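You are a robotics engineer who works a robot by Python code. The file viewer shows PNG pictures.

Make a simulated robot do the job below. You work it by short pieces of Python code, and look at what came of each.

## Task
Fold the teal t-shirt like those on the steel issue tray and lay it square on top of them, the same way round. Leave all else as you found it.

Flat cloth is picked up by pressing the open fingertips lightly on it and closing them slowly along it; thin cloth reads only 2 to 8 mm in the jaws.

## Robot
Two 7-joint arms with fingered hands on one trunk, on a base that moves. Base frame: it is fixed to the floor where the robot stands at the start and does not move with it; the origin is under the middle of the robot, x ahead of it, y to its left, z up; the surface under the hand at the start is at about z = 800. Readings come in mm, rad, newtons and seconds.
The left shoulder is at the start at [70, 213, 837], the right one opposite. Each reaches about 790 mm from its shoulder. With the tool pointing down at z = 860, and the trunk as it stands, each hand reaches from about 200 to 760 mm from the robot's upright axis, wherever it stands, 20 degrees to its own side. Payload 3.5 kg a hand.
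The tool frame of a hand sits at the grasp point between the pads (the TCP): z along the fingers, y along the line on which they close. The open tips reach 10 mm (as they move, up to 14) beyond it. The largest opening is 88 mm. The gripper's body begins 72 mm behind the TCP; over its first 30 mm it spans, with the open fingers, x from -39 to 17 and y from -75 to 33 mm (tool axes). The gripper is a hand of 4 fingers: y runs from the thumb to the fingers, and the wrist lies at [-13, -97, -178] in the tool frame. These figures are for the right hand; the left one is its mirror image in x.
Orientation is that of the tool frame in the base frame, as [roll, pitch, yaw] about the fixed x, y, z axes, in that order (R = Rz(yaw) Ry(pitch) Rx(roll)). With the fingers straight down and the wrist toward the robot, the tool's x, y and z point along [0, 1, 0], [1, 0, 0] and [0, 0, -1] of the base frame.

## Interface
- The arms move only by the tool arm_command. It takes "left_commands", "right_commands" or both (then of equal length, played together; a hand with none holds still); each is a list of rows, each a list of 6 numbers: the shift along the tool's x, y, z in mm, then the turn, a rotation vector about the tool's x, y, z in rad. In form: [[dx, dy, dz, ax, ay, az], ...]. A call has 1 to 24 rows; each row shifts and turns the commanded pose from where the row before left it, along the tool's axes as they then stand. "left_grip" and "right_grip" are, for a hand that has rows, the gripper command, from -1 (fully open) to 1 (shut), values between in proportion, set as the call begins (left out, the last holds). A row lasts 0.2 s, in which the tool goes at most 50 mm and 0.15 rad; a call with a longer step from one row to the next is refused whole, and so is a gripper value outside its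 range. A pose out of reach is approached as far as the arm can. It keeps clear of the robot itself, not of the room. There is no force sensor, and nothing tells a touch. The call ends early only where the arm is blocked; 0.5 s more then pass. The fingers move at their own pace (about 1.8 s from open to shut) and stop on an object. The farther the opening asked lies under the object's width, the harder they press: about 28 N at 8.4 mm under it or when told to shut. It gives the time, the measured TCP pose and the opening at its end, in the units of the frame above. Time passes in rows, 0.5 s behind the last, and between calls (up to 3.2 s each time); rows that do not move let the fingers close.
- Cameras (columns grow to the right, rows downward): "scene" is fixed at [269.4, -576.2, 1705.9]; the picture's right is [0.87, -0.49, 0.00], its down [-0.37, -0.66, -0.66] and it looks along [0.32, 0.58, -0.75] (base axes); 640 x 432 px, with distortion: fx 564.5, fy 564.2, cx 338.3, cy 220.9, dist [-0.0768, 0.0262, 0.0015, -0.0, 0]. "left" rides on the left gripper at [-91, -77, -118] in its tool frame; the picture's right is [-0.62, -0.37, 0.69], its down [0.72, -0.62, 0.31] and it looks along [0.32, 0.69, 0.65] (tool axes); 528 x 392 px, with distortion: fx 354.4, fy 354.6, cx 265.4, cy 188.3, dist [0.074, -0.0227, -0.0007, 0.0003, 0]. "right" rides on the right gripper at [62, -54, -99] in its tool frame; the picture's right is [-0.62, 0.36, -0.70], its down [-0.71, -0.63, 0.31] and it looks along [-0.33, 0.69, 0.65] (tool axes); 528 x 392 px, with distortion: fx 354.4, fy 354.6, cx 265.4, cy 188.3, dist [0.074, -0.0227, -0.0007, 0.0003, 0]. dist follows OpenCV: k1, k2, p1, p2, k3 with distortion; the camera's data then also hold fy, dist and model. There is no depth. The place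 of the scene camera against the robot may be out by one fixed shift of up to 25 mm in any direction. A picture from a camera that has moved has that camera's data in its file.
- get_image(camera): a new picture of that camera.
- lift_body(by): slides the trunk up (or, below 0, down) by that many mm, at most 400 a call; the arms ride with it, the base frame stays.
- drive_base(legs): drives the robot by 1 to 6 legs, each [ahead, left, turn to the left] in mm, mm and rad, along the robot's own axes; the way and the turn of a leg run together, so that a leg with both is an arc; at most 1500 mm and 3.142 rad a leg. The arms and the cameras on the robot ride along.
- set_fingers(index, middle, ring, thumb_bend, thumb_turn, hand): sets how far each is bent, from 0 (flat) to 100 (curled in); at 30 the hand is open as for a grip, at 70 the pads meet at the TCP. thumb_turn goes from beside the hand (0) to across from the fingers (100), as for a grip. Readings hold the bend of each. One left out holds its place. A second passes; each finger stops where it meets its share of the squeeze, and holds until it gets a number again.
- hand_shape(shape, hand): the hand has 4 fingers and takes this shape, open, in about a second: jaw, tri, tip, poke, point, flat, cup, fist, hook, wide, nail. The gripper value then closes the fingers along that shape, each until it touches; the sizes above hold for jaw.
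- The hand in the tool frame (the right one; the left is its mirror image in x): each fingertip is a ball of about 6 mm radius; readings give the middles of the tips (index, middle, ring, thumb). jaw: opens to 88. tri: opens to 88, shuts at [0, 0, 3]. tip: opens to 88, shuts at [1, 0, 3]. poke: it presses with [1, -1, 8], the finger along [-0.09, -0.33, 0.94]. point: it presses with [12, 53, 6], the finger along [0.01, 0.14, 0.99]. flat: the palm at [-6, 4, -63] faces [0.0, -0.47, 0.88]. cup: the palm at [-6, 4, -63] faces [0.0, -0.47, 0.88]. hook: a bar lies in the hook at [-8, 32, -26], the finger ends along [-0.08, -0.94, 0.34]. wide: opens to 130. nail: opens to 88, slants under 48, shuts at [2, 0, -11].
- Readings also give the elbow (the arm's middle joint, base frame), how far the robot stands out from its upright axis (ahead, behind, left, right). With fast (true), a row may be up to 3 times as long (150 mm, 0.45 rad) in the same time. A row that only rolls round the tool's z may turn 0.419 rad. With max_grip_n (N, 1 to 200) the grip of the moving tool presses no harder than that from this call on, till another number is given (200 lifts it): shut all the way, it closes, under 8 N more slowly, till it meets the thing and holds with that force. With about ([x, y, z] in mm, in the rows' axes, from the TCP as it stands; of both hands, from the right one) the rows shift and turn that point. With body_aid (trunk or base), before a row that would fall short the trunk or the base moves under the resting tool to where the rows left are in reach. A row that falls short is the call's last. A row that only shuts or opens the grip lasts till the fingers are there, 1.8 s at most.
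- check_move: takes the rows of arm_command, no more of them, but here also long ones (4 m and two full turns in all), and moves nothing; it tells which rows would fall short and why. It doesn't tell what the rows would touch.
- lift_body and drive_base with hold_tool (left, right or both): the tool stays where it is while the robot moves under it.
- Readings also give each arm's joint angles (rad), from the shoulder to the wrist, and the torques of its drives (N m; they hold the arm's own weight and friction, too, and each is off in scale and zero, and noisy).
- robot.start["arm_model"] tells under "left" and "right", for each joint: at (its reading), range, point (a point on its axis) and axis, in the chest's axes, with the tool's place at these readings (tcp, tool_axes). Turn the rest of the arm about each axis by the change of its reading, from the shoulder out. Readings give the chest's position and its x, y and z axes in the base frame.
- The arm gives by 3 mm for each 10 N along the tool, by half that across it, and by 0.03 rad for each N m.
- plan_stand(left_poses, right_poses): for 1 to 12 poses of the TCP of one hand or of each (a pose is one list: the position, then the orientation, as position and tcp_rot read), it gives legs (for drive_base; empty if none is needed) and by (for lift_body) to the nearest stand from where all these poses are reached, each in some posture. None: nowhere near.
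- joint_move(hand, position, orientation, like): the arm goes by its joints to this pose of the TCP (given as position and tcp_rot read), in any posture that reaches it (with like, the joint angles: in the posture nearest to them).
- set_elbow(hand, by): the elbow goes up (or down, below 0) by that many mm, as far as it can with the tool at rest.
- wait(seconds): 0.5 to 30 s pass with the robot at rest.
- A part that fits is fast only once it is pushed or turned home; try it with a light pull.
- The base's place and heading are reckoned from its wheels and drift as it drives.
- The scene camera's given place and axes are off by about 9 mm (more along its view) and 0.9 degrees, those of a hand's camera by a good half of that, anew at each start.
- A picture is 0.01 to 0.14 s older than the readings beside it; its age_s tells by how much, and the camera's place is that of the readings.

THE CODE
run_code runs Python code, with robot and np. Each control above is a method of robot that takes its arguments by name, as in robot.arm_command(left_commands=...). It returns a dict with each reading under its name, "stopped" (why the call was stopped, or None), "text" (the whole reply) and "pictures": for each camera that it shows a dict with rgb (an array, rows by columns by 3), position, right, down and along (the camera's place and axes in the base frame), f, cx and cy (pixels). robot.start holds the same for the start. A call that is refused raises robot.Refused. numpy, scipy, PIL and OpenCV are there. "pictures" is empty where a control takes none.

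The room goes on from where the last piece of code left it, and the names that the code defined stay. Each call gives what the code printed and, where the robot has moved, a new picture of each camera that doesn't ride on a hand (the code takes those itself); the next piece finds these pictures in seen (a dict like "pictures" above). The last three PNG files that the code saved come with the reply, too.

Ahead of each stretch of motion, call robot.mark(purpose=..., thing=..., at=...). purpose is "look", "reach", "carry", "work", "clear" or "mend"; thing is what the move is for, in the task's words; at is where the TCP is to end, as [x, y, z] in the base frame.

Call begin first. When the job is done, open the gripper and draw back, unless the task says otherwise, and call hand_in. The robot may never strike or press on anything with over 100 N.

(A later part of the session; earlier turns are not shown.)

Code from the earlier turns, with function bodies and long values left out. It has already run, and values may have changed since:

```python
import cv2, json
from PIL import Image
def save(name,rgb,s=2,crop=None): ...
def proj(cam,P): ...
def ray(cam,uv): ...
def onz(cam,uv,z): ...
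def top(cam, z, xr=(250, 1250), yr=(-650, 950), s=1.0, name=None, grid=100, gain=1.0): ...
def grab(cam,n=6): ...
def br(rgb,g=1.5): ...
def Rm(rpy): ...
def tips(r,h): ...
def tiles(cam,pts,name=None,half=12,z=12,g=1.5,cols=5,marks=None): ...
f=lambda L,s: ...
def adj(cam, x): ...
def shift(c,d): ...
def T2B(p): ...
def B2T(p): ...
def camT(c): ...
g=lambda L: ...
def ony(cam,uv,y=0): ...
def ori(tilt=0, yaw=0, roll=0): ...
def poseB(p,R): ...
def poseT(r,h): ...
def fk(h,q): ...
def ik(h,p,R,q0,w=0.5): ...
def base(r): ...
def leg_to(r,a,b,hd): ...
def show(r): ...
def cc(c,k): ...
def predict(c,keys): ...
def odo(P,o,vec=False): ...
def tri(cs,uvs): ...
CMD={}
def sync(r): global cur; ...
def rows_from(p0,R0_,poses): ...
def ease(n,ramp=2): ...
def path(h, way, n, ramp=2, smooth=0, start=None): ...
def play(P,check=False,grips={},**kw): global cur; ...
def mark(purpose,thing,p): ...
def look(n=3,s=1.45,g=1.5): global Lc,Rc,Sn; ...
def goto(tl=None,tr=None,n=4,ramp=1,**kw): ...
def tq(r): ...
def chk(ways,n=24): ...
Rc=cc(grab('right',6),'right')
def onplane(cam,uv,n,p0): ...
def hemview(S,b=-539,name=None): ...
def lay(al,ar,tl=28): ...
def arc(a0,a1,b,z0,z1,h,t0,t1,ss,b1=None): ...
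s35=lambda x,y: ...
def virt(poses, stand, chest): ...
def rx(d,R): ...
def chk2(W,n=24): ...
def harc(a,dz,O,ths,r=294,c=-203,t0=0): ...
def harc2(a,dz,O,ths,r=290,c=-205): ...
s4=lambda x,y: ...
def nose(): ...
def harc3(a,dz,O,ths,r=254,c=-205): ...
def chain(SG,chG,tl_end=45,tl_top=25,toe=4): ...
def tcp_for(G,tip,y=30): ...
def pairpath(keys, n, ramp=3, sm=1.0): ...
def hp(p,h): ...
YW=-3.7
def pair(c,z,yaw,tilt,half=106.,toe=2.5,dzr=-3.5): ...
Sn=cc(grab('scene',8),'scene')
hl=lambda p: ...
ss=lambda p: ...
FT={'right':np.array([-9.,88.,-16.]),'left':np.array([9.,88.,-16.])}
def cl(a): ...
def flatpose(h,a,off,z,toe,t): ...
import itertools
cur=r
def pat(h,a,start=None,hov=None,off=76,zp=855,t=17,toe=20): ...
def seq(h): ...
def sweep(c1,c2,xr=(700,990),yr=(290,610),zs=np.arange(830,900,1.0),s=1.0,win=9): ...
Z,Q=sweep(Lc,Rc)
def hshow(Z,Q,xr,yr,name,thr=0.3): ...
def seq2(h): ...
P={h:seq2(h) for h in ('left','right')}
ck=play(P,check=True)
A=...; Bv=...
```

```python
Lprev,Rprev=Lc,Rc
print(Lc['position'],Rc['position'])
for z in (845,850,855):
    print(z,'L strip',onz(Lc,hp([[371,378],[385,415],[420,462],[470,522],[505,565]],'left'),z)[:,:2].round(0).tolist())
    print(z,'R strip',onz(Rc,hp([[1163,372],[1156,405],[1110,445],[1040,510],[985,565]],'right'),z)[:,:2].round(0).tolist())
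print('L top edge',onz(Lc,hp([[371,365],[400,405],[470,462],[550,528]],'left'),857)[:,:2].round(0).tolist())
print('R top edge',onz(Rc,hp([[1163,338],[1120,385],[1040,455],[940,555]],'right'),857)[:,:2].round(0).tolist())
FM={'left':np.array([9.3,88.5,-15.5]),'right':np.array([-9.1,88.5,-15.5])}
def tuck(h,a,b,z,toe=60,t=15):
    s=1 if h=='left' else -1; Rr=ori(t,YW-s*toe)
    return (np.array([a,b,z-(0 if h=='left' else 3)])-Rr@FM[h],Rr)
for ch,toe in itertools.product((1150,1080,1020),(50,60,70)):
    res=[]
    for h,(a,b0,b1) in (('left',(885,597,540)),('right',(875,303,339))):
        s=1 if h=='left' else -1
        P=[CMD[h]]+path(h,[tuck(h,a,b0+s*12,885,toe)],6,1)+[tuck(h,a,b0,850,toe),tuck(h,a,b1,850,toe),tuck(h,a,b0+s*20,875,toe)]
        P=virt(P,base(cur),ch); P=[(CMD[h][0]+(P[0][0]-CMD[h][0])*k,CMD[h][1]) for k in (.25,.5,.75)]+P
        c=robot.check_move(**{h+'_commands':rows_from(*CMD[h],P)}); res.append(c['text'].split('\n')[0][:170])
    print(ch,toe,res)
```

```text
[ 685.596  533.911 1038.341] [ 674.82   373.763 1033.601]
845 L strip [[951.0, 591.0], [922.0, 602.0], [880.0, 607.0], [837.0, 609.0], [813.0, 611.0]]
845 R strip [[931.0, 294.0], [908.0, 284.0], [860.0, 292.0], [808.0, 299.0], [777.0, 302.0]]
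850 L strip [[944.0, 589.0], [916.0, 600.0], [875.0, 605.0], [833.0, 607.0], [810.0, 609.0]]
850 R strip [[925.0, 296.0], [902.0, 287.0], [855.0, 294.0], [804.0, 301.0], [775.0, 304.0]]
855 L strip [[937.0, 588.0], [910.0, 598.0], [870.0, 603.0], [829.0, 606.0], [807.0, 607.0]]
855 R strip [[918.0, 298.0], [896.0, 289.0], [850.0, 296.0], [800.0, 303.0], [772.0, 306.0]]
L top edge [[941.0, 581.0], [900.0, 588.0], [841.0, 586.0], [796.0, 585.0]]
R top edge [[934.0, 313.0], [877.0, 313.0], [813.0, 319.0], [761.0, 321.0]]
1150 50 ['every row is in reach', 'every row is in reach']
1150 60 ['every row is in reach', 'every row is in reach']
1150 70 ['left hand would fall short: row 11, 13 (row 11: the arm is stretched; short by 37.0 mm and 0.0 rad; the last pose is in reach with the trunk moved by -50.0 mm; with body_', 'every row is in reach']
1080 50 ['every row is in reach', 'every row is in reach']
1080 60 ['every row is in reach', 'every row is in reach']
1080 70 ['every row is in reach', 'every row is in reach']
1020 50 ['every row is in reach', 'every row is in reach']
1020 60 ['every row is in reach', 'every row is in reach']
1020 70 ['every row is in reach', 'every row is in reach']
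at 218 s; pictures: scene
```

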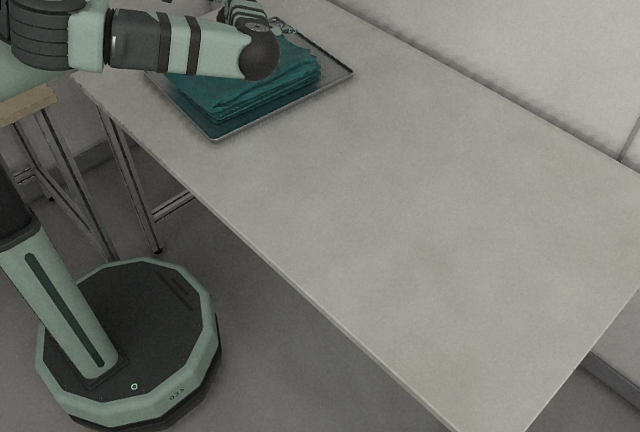

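```python
mark('mend','folded t-shirt',tuck('left',855,612,885,65)[0])
keep=dict(CMD)
r=robot.lift_body(by=-180,hold_tool='both'); sync(r); show(r)
P={'left':path('left',[tuck('left',858,606,886,65)],9,3),'right':path('right',[tuck('right',880,294,886,65)],9,3)}
ck=play(P,check=True)
if 'every row is in reach' in ck['text']:
    r=play(P); show(r)
    look(8,g=1.6)
    save('s.png',br(Sn['rgb'],1.7),5,(120,0,400,180))
    print({h:B2T(np.array(tips(r,h))).round(0).tolist() if False else [B2T(t).round(0).tolist() for t in tips(r,h)] for h in ('left','right')})
```

```text
t 221.6 stopped None base [227.719 388.994   0.005] chest z 1094.2
left [809.6 564.1 933.3] z [ 0.158 -0.071 -0.985] y [ 0.902 -0.395  0.174] open 80.6 q [ 1.69  0.9   1.61  1.8   0.94  0.27 -1.17] elb [ 499.  814. 1120.]
right [793.9 326.6 929.8] z [ 0.17   0.047 -0.984] y [0.943 0.282 0.177] open 0.0 q [ 1.54  0.53  1.85  1.8   1.29  0.63 -0.77] elb [ 568.   48. 1094.]
max step 23.8 0.132 every row is in reach
left fingertips at the last pose, as now bent (base frame): [[640.0, 812.0, 889.0], [660.0, 816.0, 887.0], [670.0, 833.0, 888.0], [598.0, 827.0, 897.0]]
right fingertips at the last pose, as now bent (base frame): [[746.0, 518.0, 886.0], [766.0, 521.0, 880.0], [782.0, 510.0, 885.0], [714.0, 487.0, 894.0]]
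left at [819.8 678.7 847.3] err [ 0.   0.2 -0.8] rot 0.004 open 80.6 q [ 1.61  0.85  1.28  0.98  0.7  -0.89 -2.27]
right at [832.2 226.4 844.3] err [-0.7 -0.5 -0.8] rot 0.005 open 0.0 q [ 1.4   0.8   1.68  1.31  0.73 -0.35 -2.02]
t 224.0 stopped None base [227.719 388.994   0.005] chest z 1092.6
left [819.8 678.7 847.3] z [ 0.097 -0.242 -0.965] y [ 0.348 -0.901  0.261] open 80.6 q [ 1.61  0.85  1.28  0.98  0.7  -0.89 -2.27] elb [ 511.  804. 1092.]
right [832.2 226.4 844.3] z [ 0.124  0.229 -0.965] y [0.468 0.845 0.261] open 0.0 q [ 1.4   0.8   1.68  1.31  0.73 -0.35 -2.02] elb [ 523.  -17. 1057.]
{'left': [[837.0, 607.0, 887.0], [857.0, 606.0, 886.0], [871.0, 619.0, 888.0], [801.0, 634.0, 897.0]], 'right': [[859.0, 295.0, 886.0], [879.0, 293.0, 880.0], [891.0, 278.0, 885.0], [820.0, 273.0, 894.0]]}
at 224 s; pictures: scene, h.png, s.png
```

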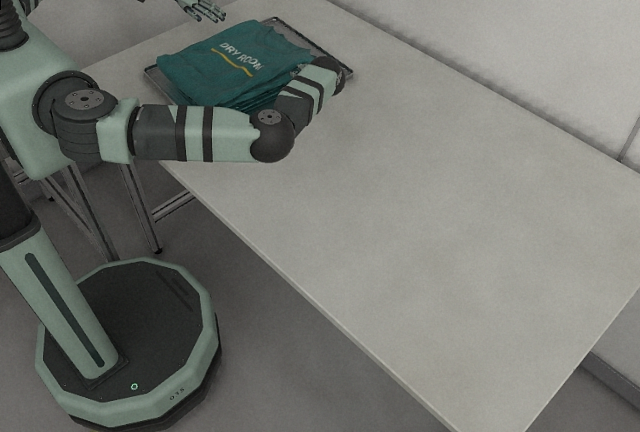

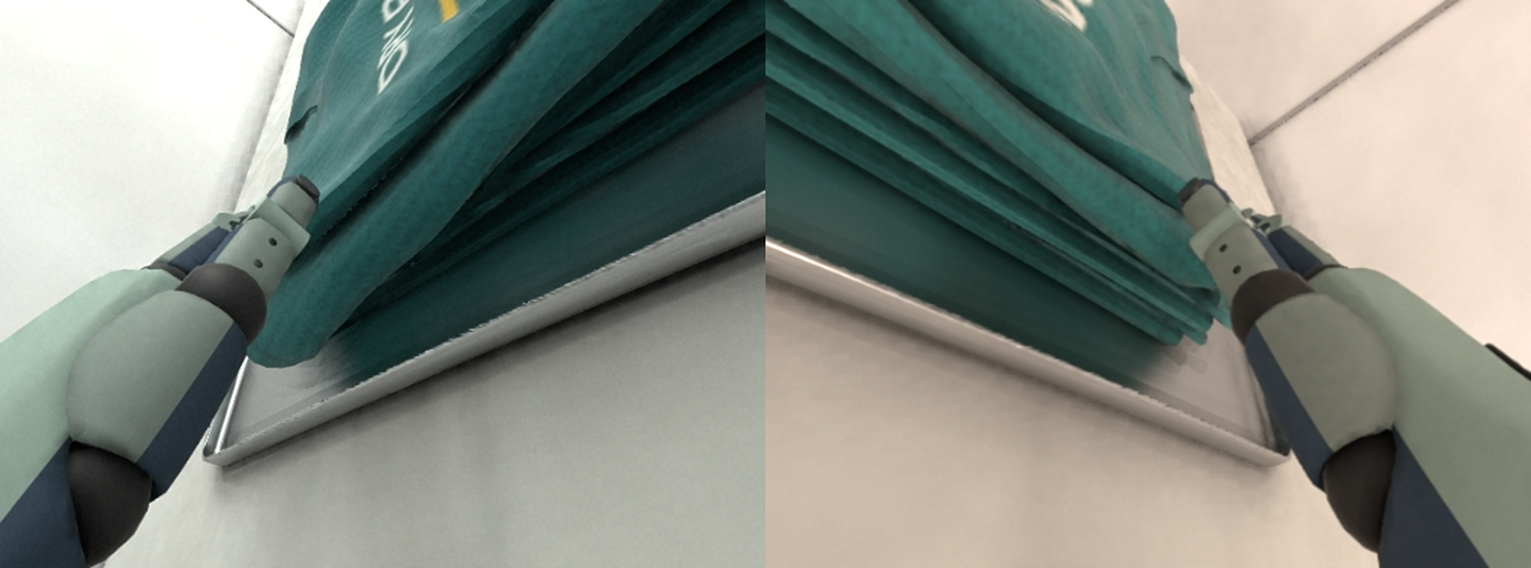

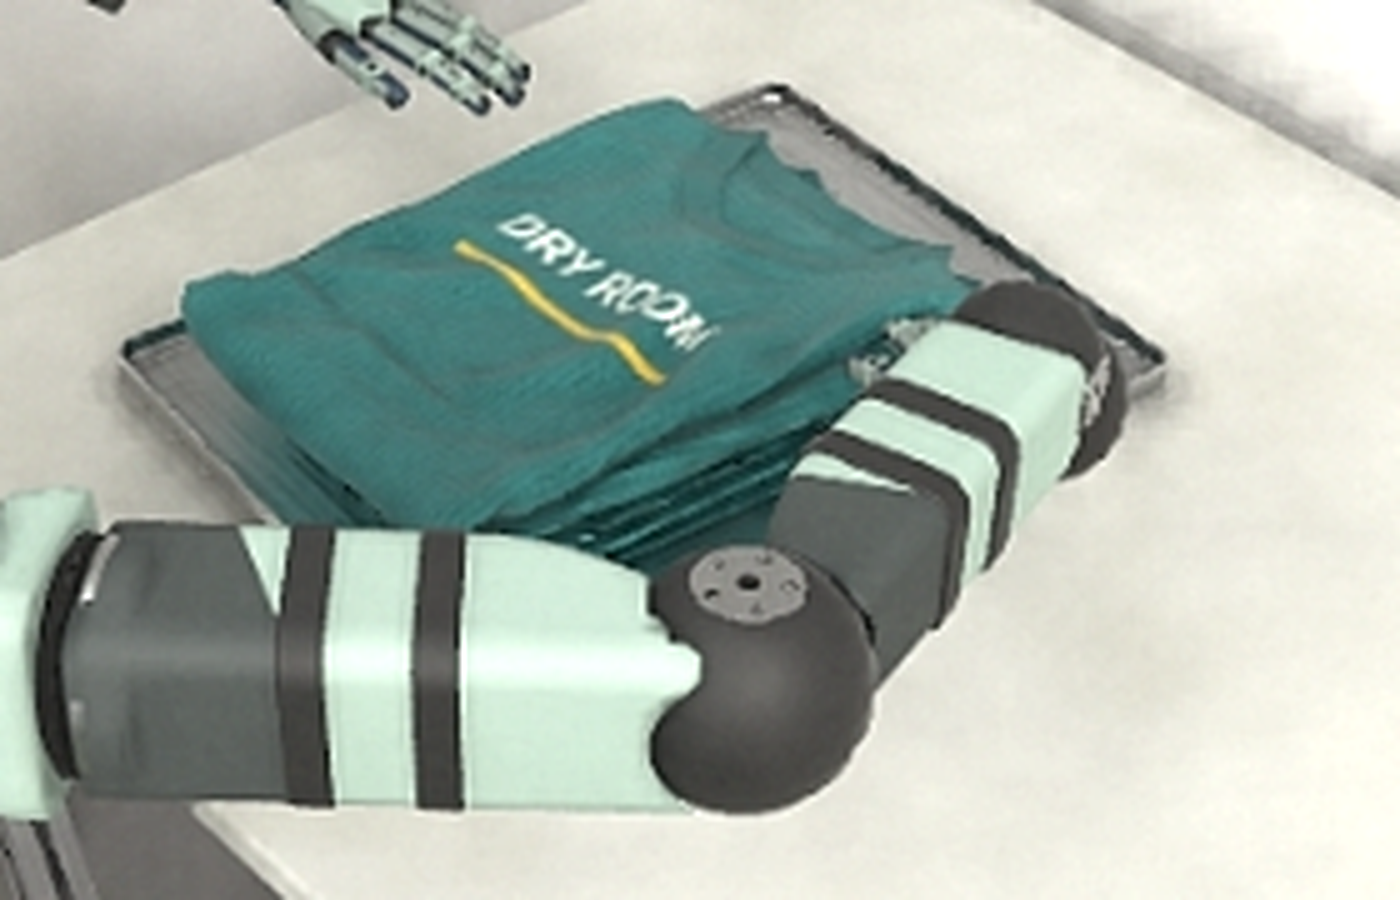

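```python
print(Lc['position'].round(0),Rc['position'].round(0))
def sideview(cam,b0,slope,ar=(680,1000),zr=(795,895),s=4.0,flip=False,g=1.7):
    aa=np.arange(ar[0],ar[1],1/s); zz=np.arange(zr[1],zr[0],-1/s); Zz,Aa=np.meshgrid(zz,aa,indexing='ij')
    uv=np.nan_to_num(proj(cam,np.stack([Aa,b0+slope*(Aa-850),Zz],-1)),nan=-100).astype(np.float32)
    im=np.clip(cv2.remap(cam['rgb'],uv[...,0],uv[...,1],cv2.INTER_CUBIC)*g,0,255).astype(np.uint8); ov=im.copy()
    for a in range(700,ar[1],50): cv2.line(ov,(int((a-ar[0])*s),0),(int((a-ar[0])*s),im.shape[0]),(255,255,0),1); cv2.putText(im,str(a),(int((a-ar[0])*s)+2,12),0,0.45,(255,0,0),1); cv2.putText(ov,str(a),(int((a-ar[0])*s)+2,12),0,0.45,(255,0,0),1)
    for z in range(800,zr[1],10): cv2.line(ov,(0,int((zr[1]-z)*s)),(im.shape[1],int((zr[1]-z)*s)),(255,255,0),1); cv2.putText(im,str(z),(2,int((zr[1]-z)*s)-2),0,0.45,(255,0,0),1); cv2.putText(ov,str(z),(2,int((zr[1]-z)*s)-2),0,0.45,(255,0,0),1)
    return cv2.addWeighted(im,0.7,ov,0.3,0)
Image.fromarray(np.vstack([sideview(Lc,603,0),sideview(Lc,586,0),sideview(Lc,578,-0.065)])).save('l.png')
Image.fromarray(np.vstack([sideview(Rc,296,-0.13),sideview(Rc,316,-0.05),sideview(Rc,306,-0.065)])).save('r.png')
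```

```text
[708. 740. 935.] [717. 175. 940.]
at 224 s; pictures: l.png, r.png
```

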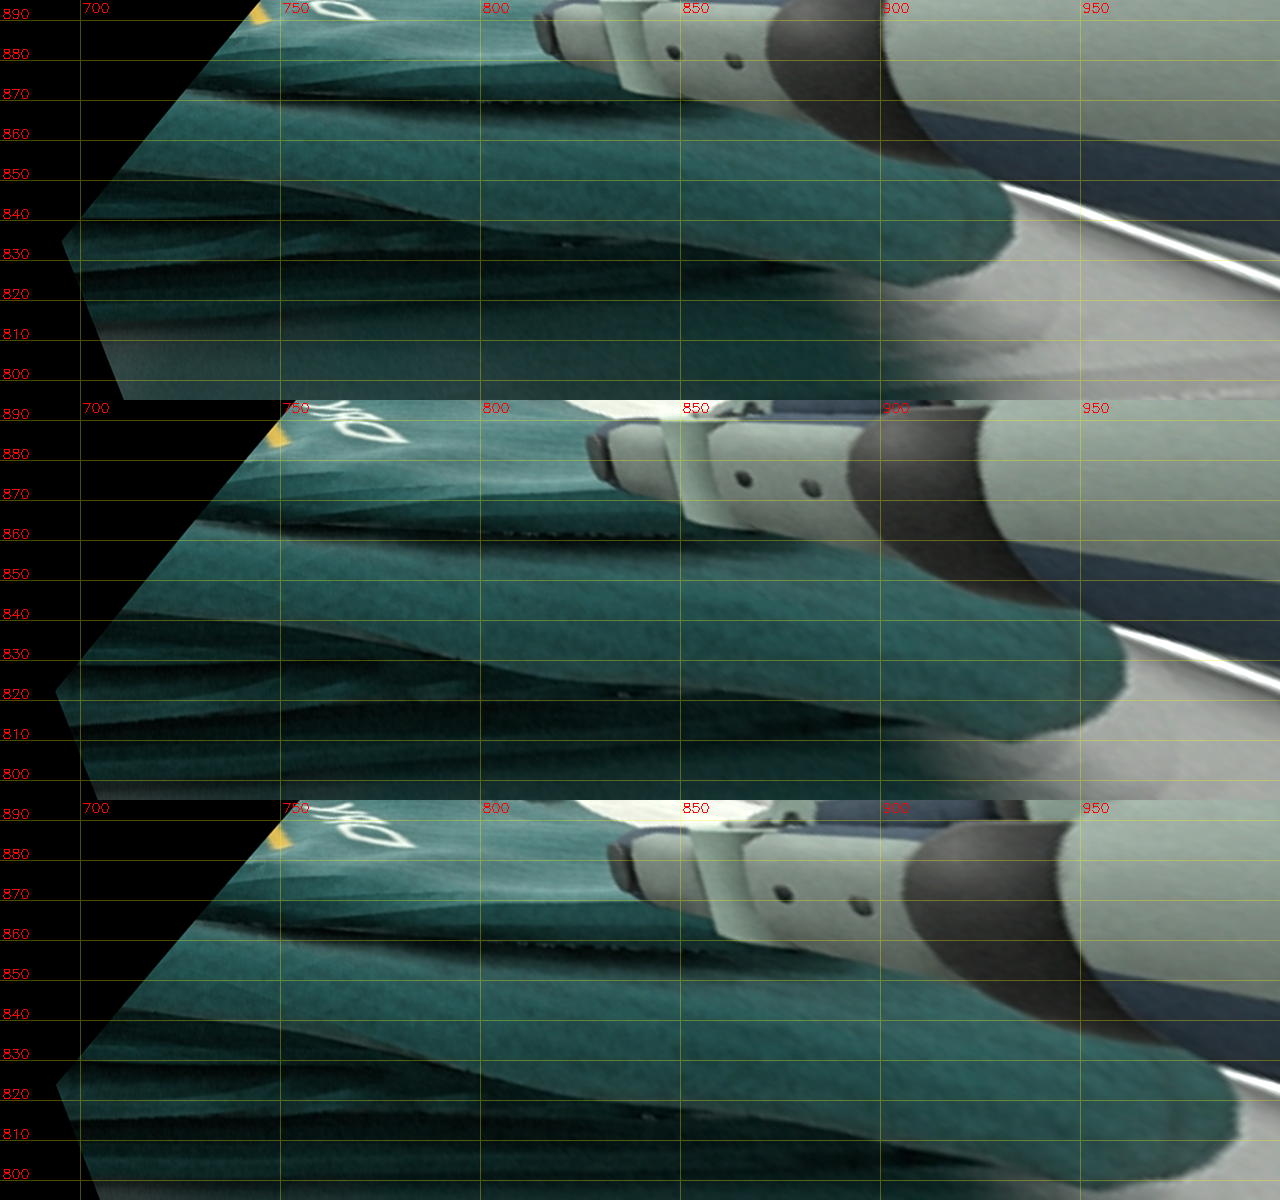

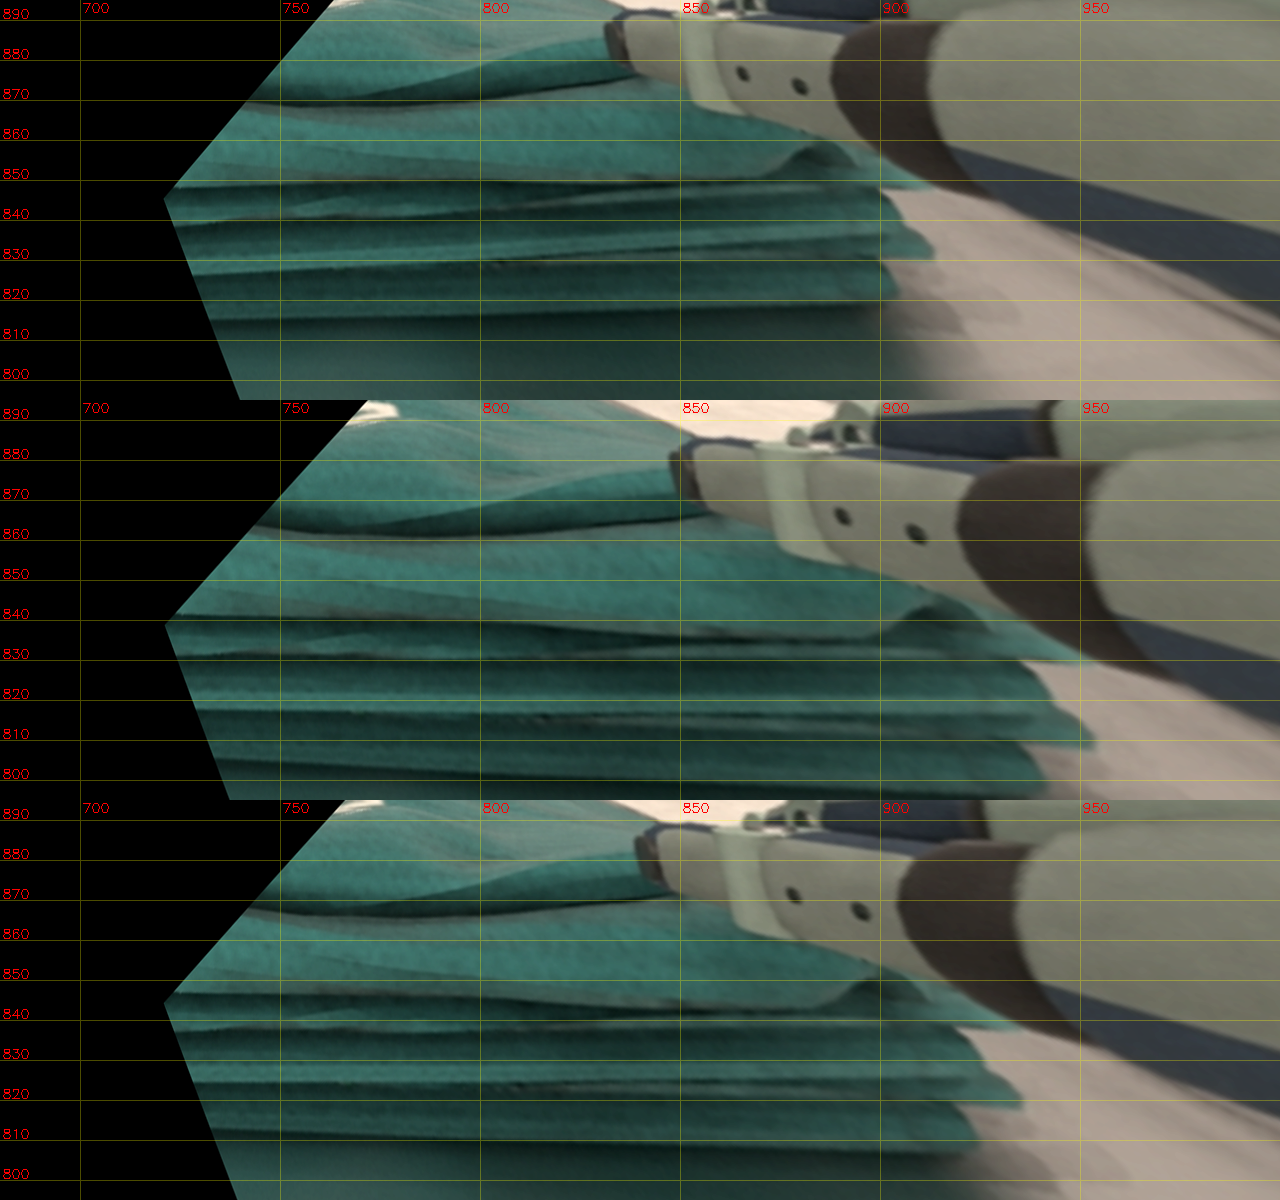

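```python
P={'left':path('left',[tuck('left',858,601,857,65),tuck('left',857,590,852.5,65),tuck('left',855,549,852,65)],10,2,6),
   'right':path('right',[tuck('right',880,297,861,65),tuck('right',880,303,856,65),tuck('right',878,328,855,65)],10,2,6)}
ck=play(P,check=True)
if 'every row is in reach' in ck['text']:
    mark('mend','folded t-shirt',P['left'][-1][0])
    r=play(P)
    look(8,g=1.6)
    save('s.png',br(Sn['rgb'],1.7),5,(120,0,400,180))
    Image.fromarray(np.vstack([sideview(Lc,586,-0.03),sideview(Rc,304,-0.065)])).save('l.png')
    print({h:[B2T(t).round(0).tolist() for t in tips(r,h)] for h in ('left','right')},r['left_bend'],r['right_bend'])
```

```text
max step 10.3 0.0 every row is in reach
left fingertips at the last pose, as now bent (base frame): [[652.0, 756.0, 854.0], [673.0, 761.0, 853.0], [683.0, 777.0, 854.0], [611.0, 772.0, 863.0]]
right fingertips at the last pose, as now bent (base frame): [[735.0, 550.0, 855.0], [755.0, 553.0, 849.0], [771.0, 543.0, 854.0], [703.0, 519.0, 864.0]]
left at [817.3 620.5 814.9] err [ 0.6 -1.   0.8] rot 0.009 open 0.0 q [ 1.46  0.84  1.44  1.12  0.66 -0.7  -2.22]
right at [830.3 260.6 813.8] err [-0.6 -0.3 -0.3] rot 0.008 open 80.6 q [ 1.34  0.74  1.66  1.32  0.64 -0.28 -2.  ]
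{'left': [[834.0, 549.0, 856.0], [855.0, 548.0, 854.0], [870.0, 561.0, 856.0], [798.0, 576.0, 865.0]], 'right': [[857.0, 329.0, 855.0], [878.0, 328.0, 854.0], [890.0, 312.0, 855.0], [818.0, 307.0, 864.0]]} [0.0, 0.0, 0.0, 70.0, 0.0] [0.0, 0.0, 1.0, 32.0, 0.0]
at 227 s; pictures: scene, h.png, s.png, l.png
```

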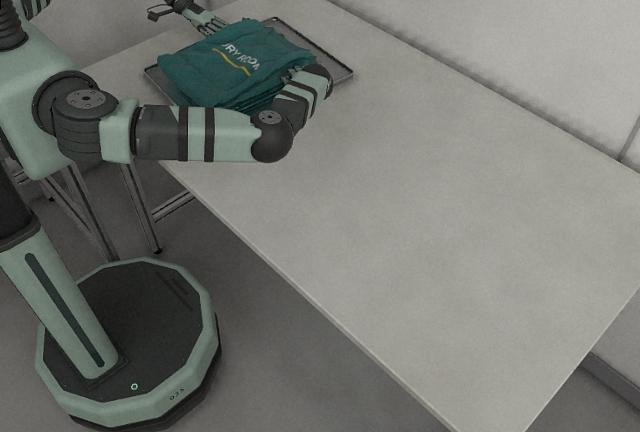

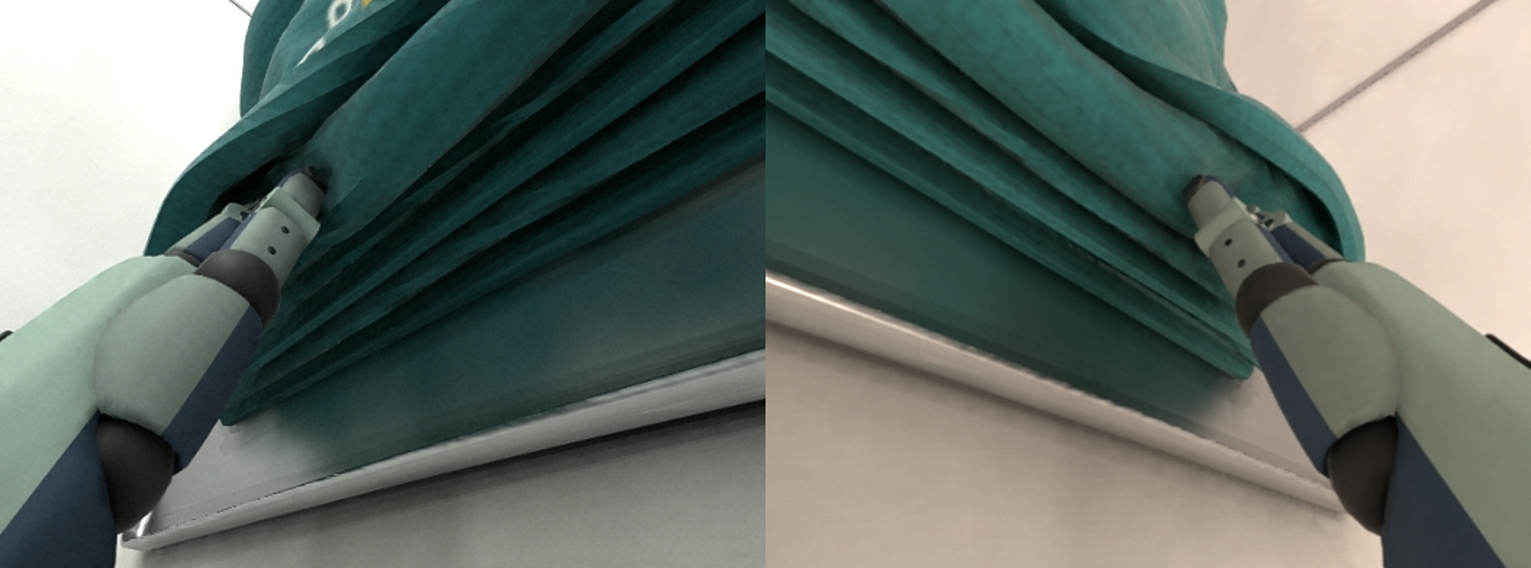

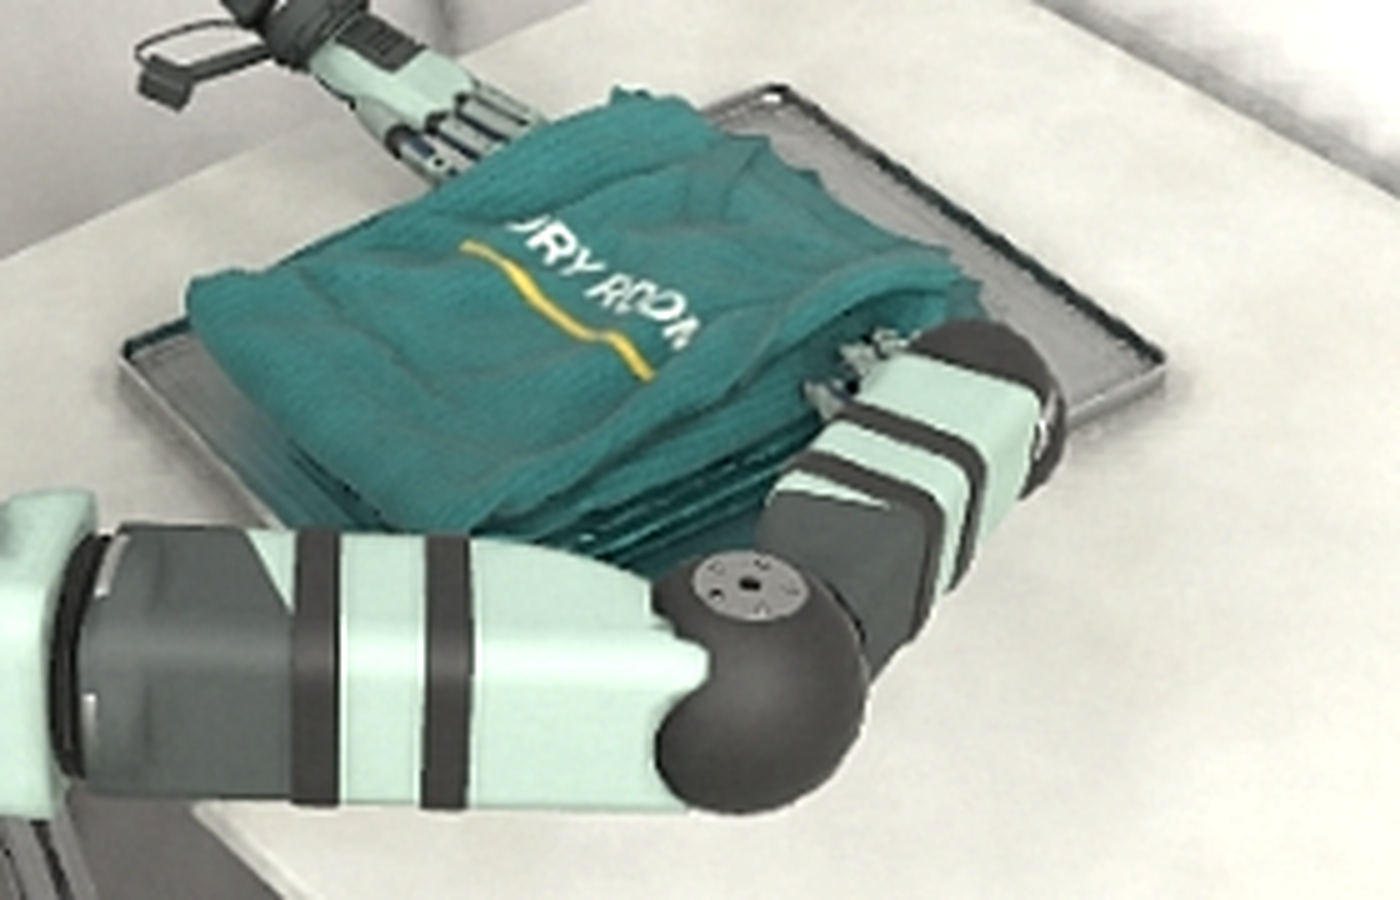

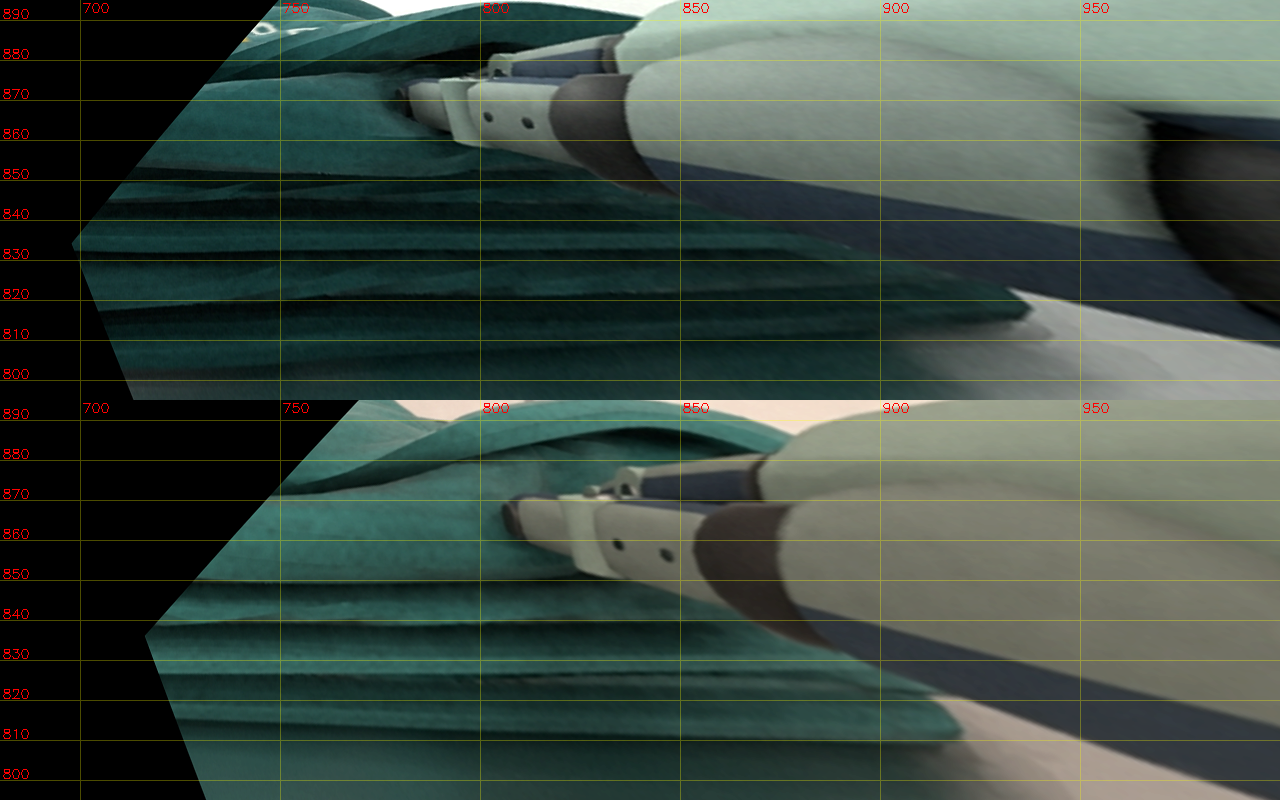

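```python
P={'right':path('right',[tuck('right',878,325,868,65),tuck('right',880,292,876,65),tuck('right',880,284,900,63)],7,2,8)}
ck=play(P,check=True)
if 'every row is in reach' in ck['text']:
    mark('mend','folded t-shirt',P['right'][-1][0])
    r=play(P)
    look(8,g=1.6)
    save('s.png',br(Sn['rgb'],1.7),5,(120,0,400,180))
    Image.fromarray(np.vstack([sideview(Rc,304,-0.065),sideview(Rc,318,-0.065)])).save('l.png')
```

```text
max step 14.2 0.015 every row is in reach
right fingertips at the last pose, as now bent (base frame): [[749.0, 509.0, 900.0], [770.0, 514.0, 899.0], [785.0, 500.0, 899.0], [716.0, 479.0, 908.0]]
right at [829.6 217.6 858.2] err [-1.  -1.  -0.9] rot 0.007 open 80.6 q [ 1.41  0.84  1.71  1.36  0.75 -0.32 -1.99]
at 229 s; pictures: scene, h.png, s.png, l.png
```

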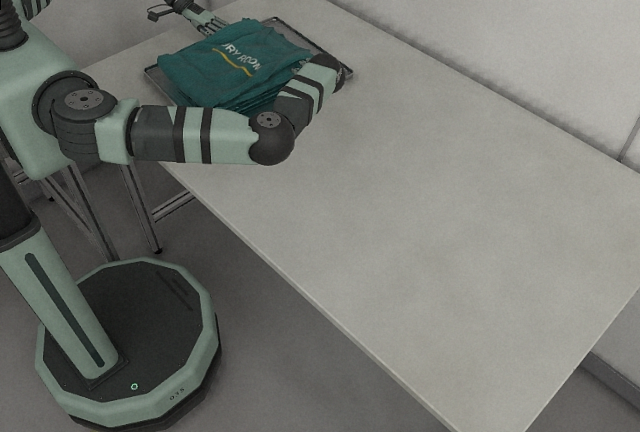

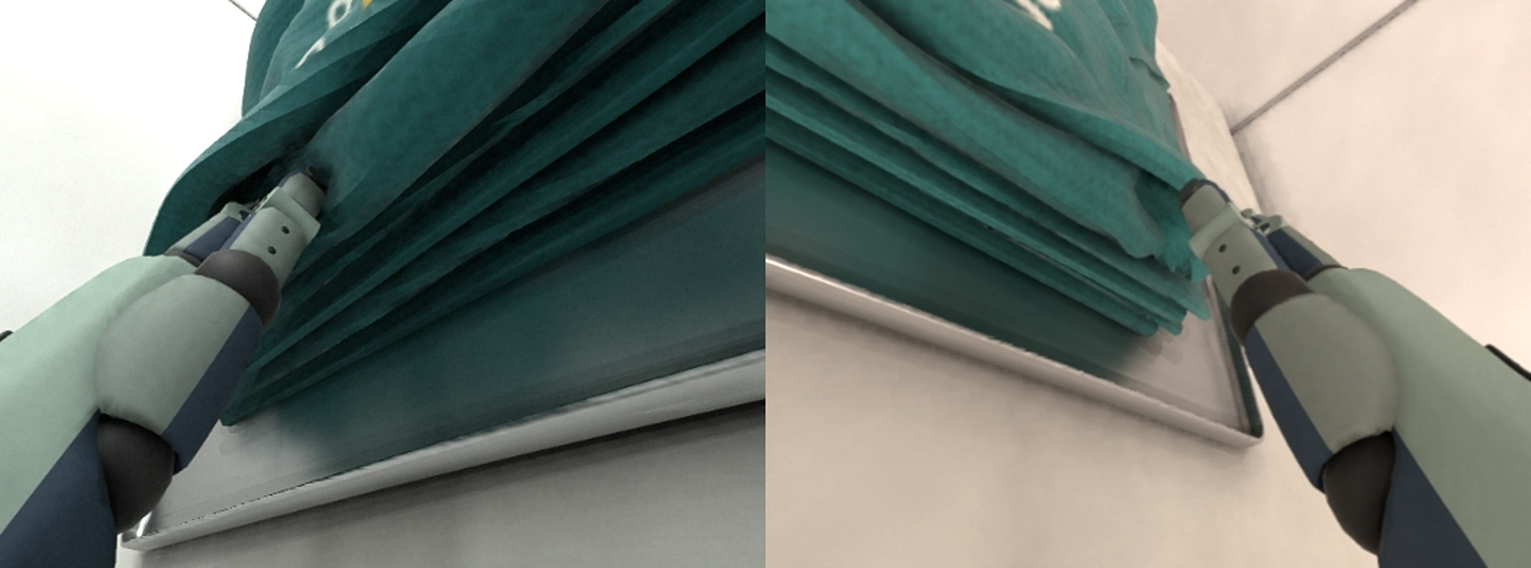

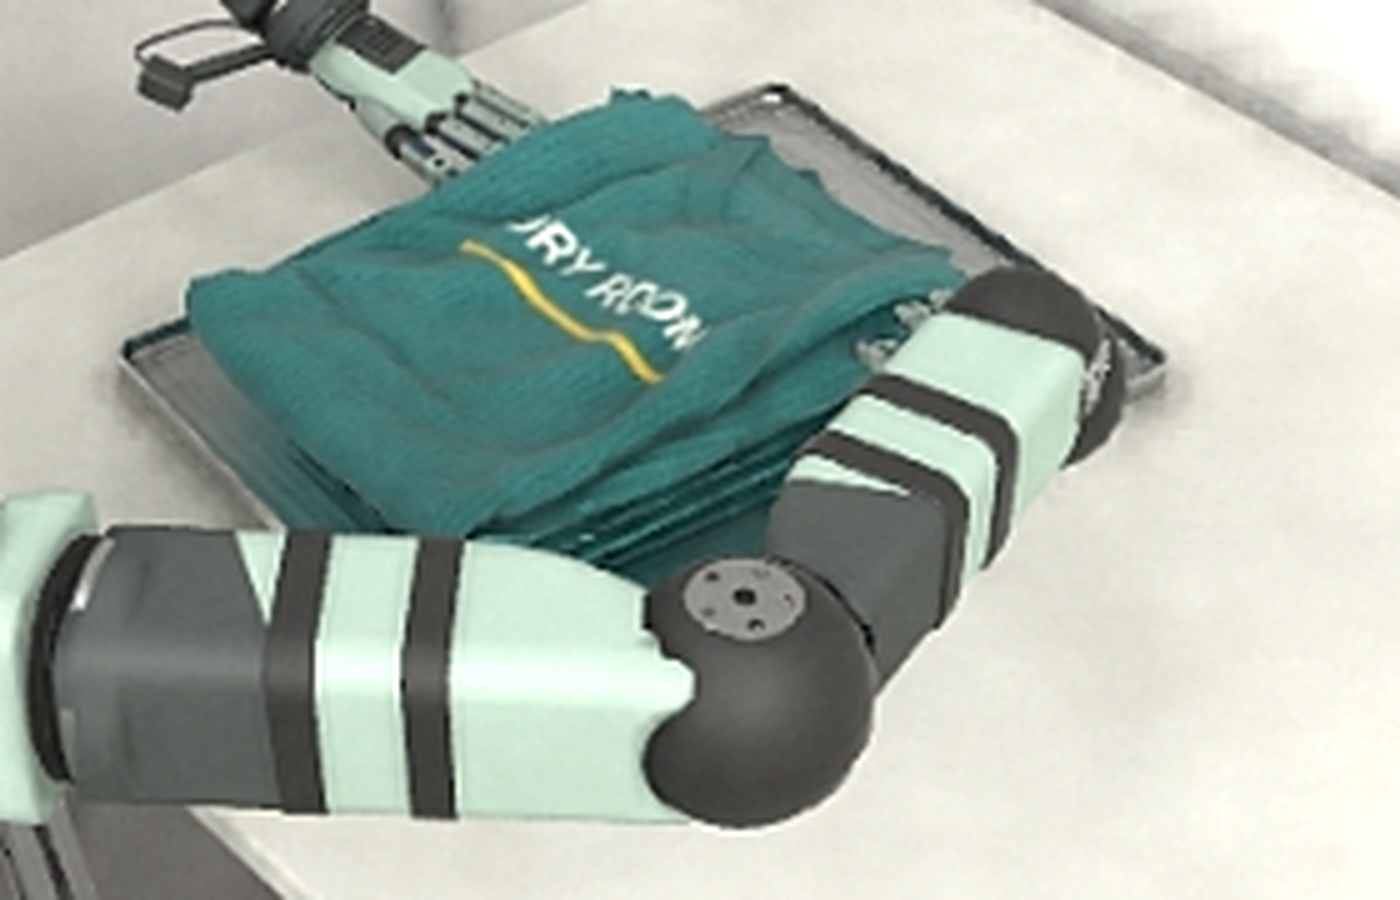

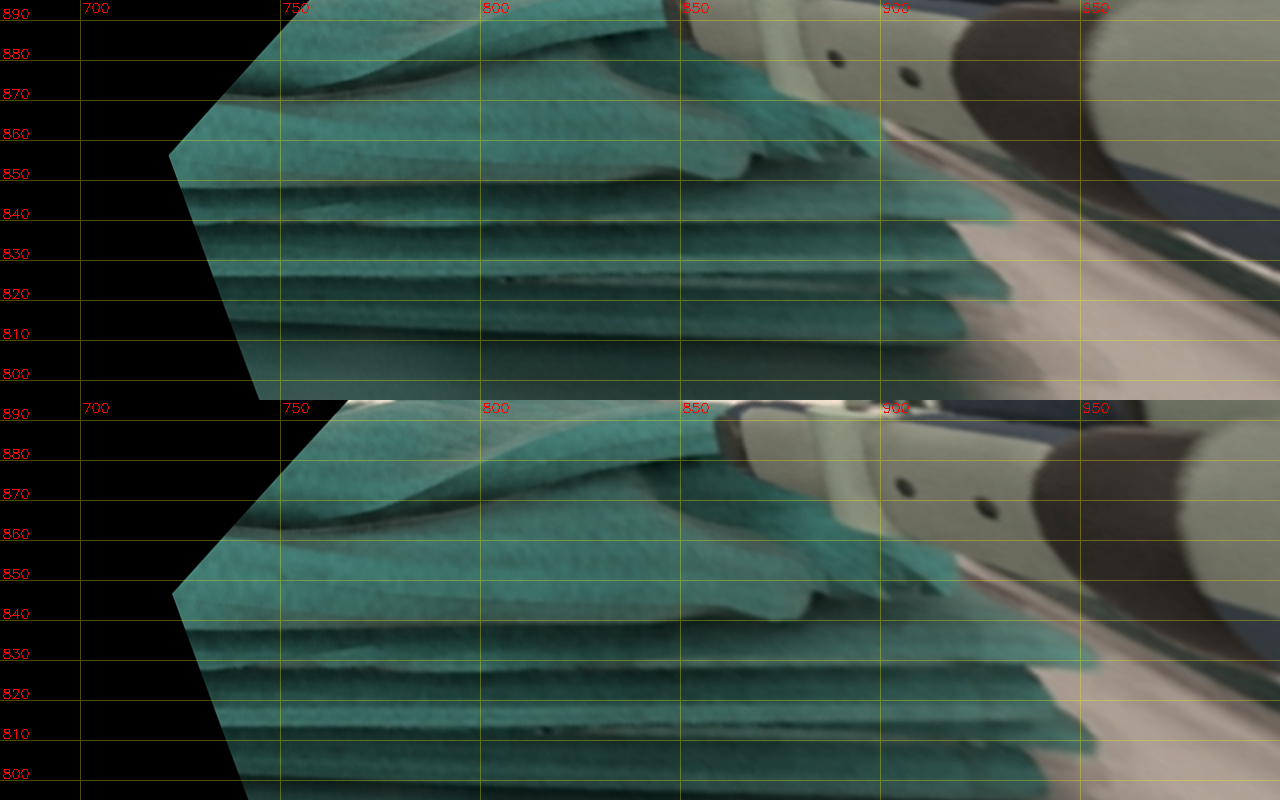

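```python
PR=path('right',[tuck('right',876,330,930,62),tuck('right',862,505,922,60),tuck('right',862,516,864,60)],13,3,22)
P={'right':PR}
ck=play(P,check=True)
if 'every row is in reach' in ck['text']:
    mark('mend','folded t-shirt',PR[-1][0])
    r=play(P)
    P={'left':path('left',[tuck('left',855,552,864,65),tuck('left',858,602,873,65),tuck('left',860,610,900,63)],7,2,8)}
    ck=play(P,check=True)
    if 'every row is in reach' in ck['text']:
        mark('mend','folded t-shirt',P['left'][-1][0])
        r=play(P)
    look(8,g=1.6)
    save('s.png',br(Sn['rgb'],1.7),5,(120,0,400,180))
    Image.fromarray(np.vstack([sideview(Lc,578,-0.065),sideview(Lc,590,-0.03)])).save('l.png')
```

```text
max step 29.3 0.008 every row is in reach
right fingertips at the last pose, as now bent (base frame): [[669.0, 729.0, 864.0], [691.0, 733.0, 864.0], [705.0, 718.0, 863.0], [635.0, 701.0, 873.0]]
right at [809.7 453.2 822.8] err [ 0.5 -0.1 -0.3] rot 0.007 open 0.0 q [ 1.34  0.35  1.65  1.38  0.6   0.16 -1.71]
max step 18.2 0.017 every row is in reach
left fingertips at the last pose, as now bent (base frame): [[641.0, 815.0, 901.0], [661.0, 821.0, 900.0], [671.0, 838.0, 902.0], [598.0, 829.0, 911.0]]
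left at [820.  682.  860.7] err [ 0.7  0.9 -1.4] rot 0.005 open 0.0 q [ 1.62  0.88  1.32  1.01  0.74 -0.85 -2.25]
at 234 s; pictures: scene, h.png, s.png, l.png
```

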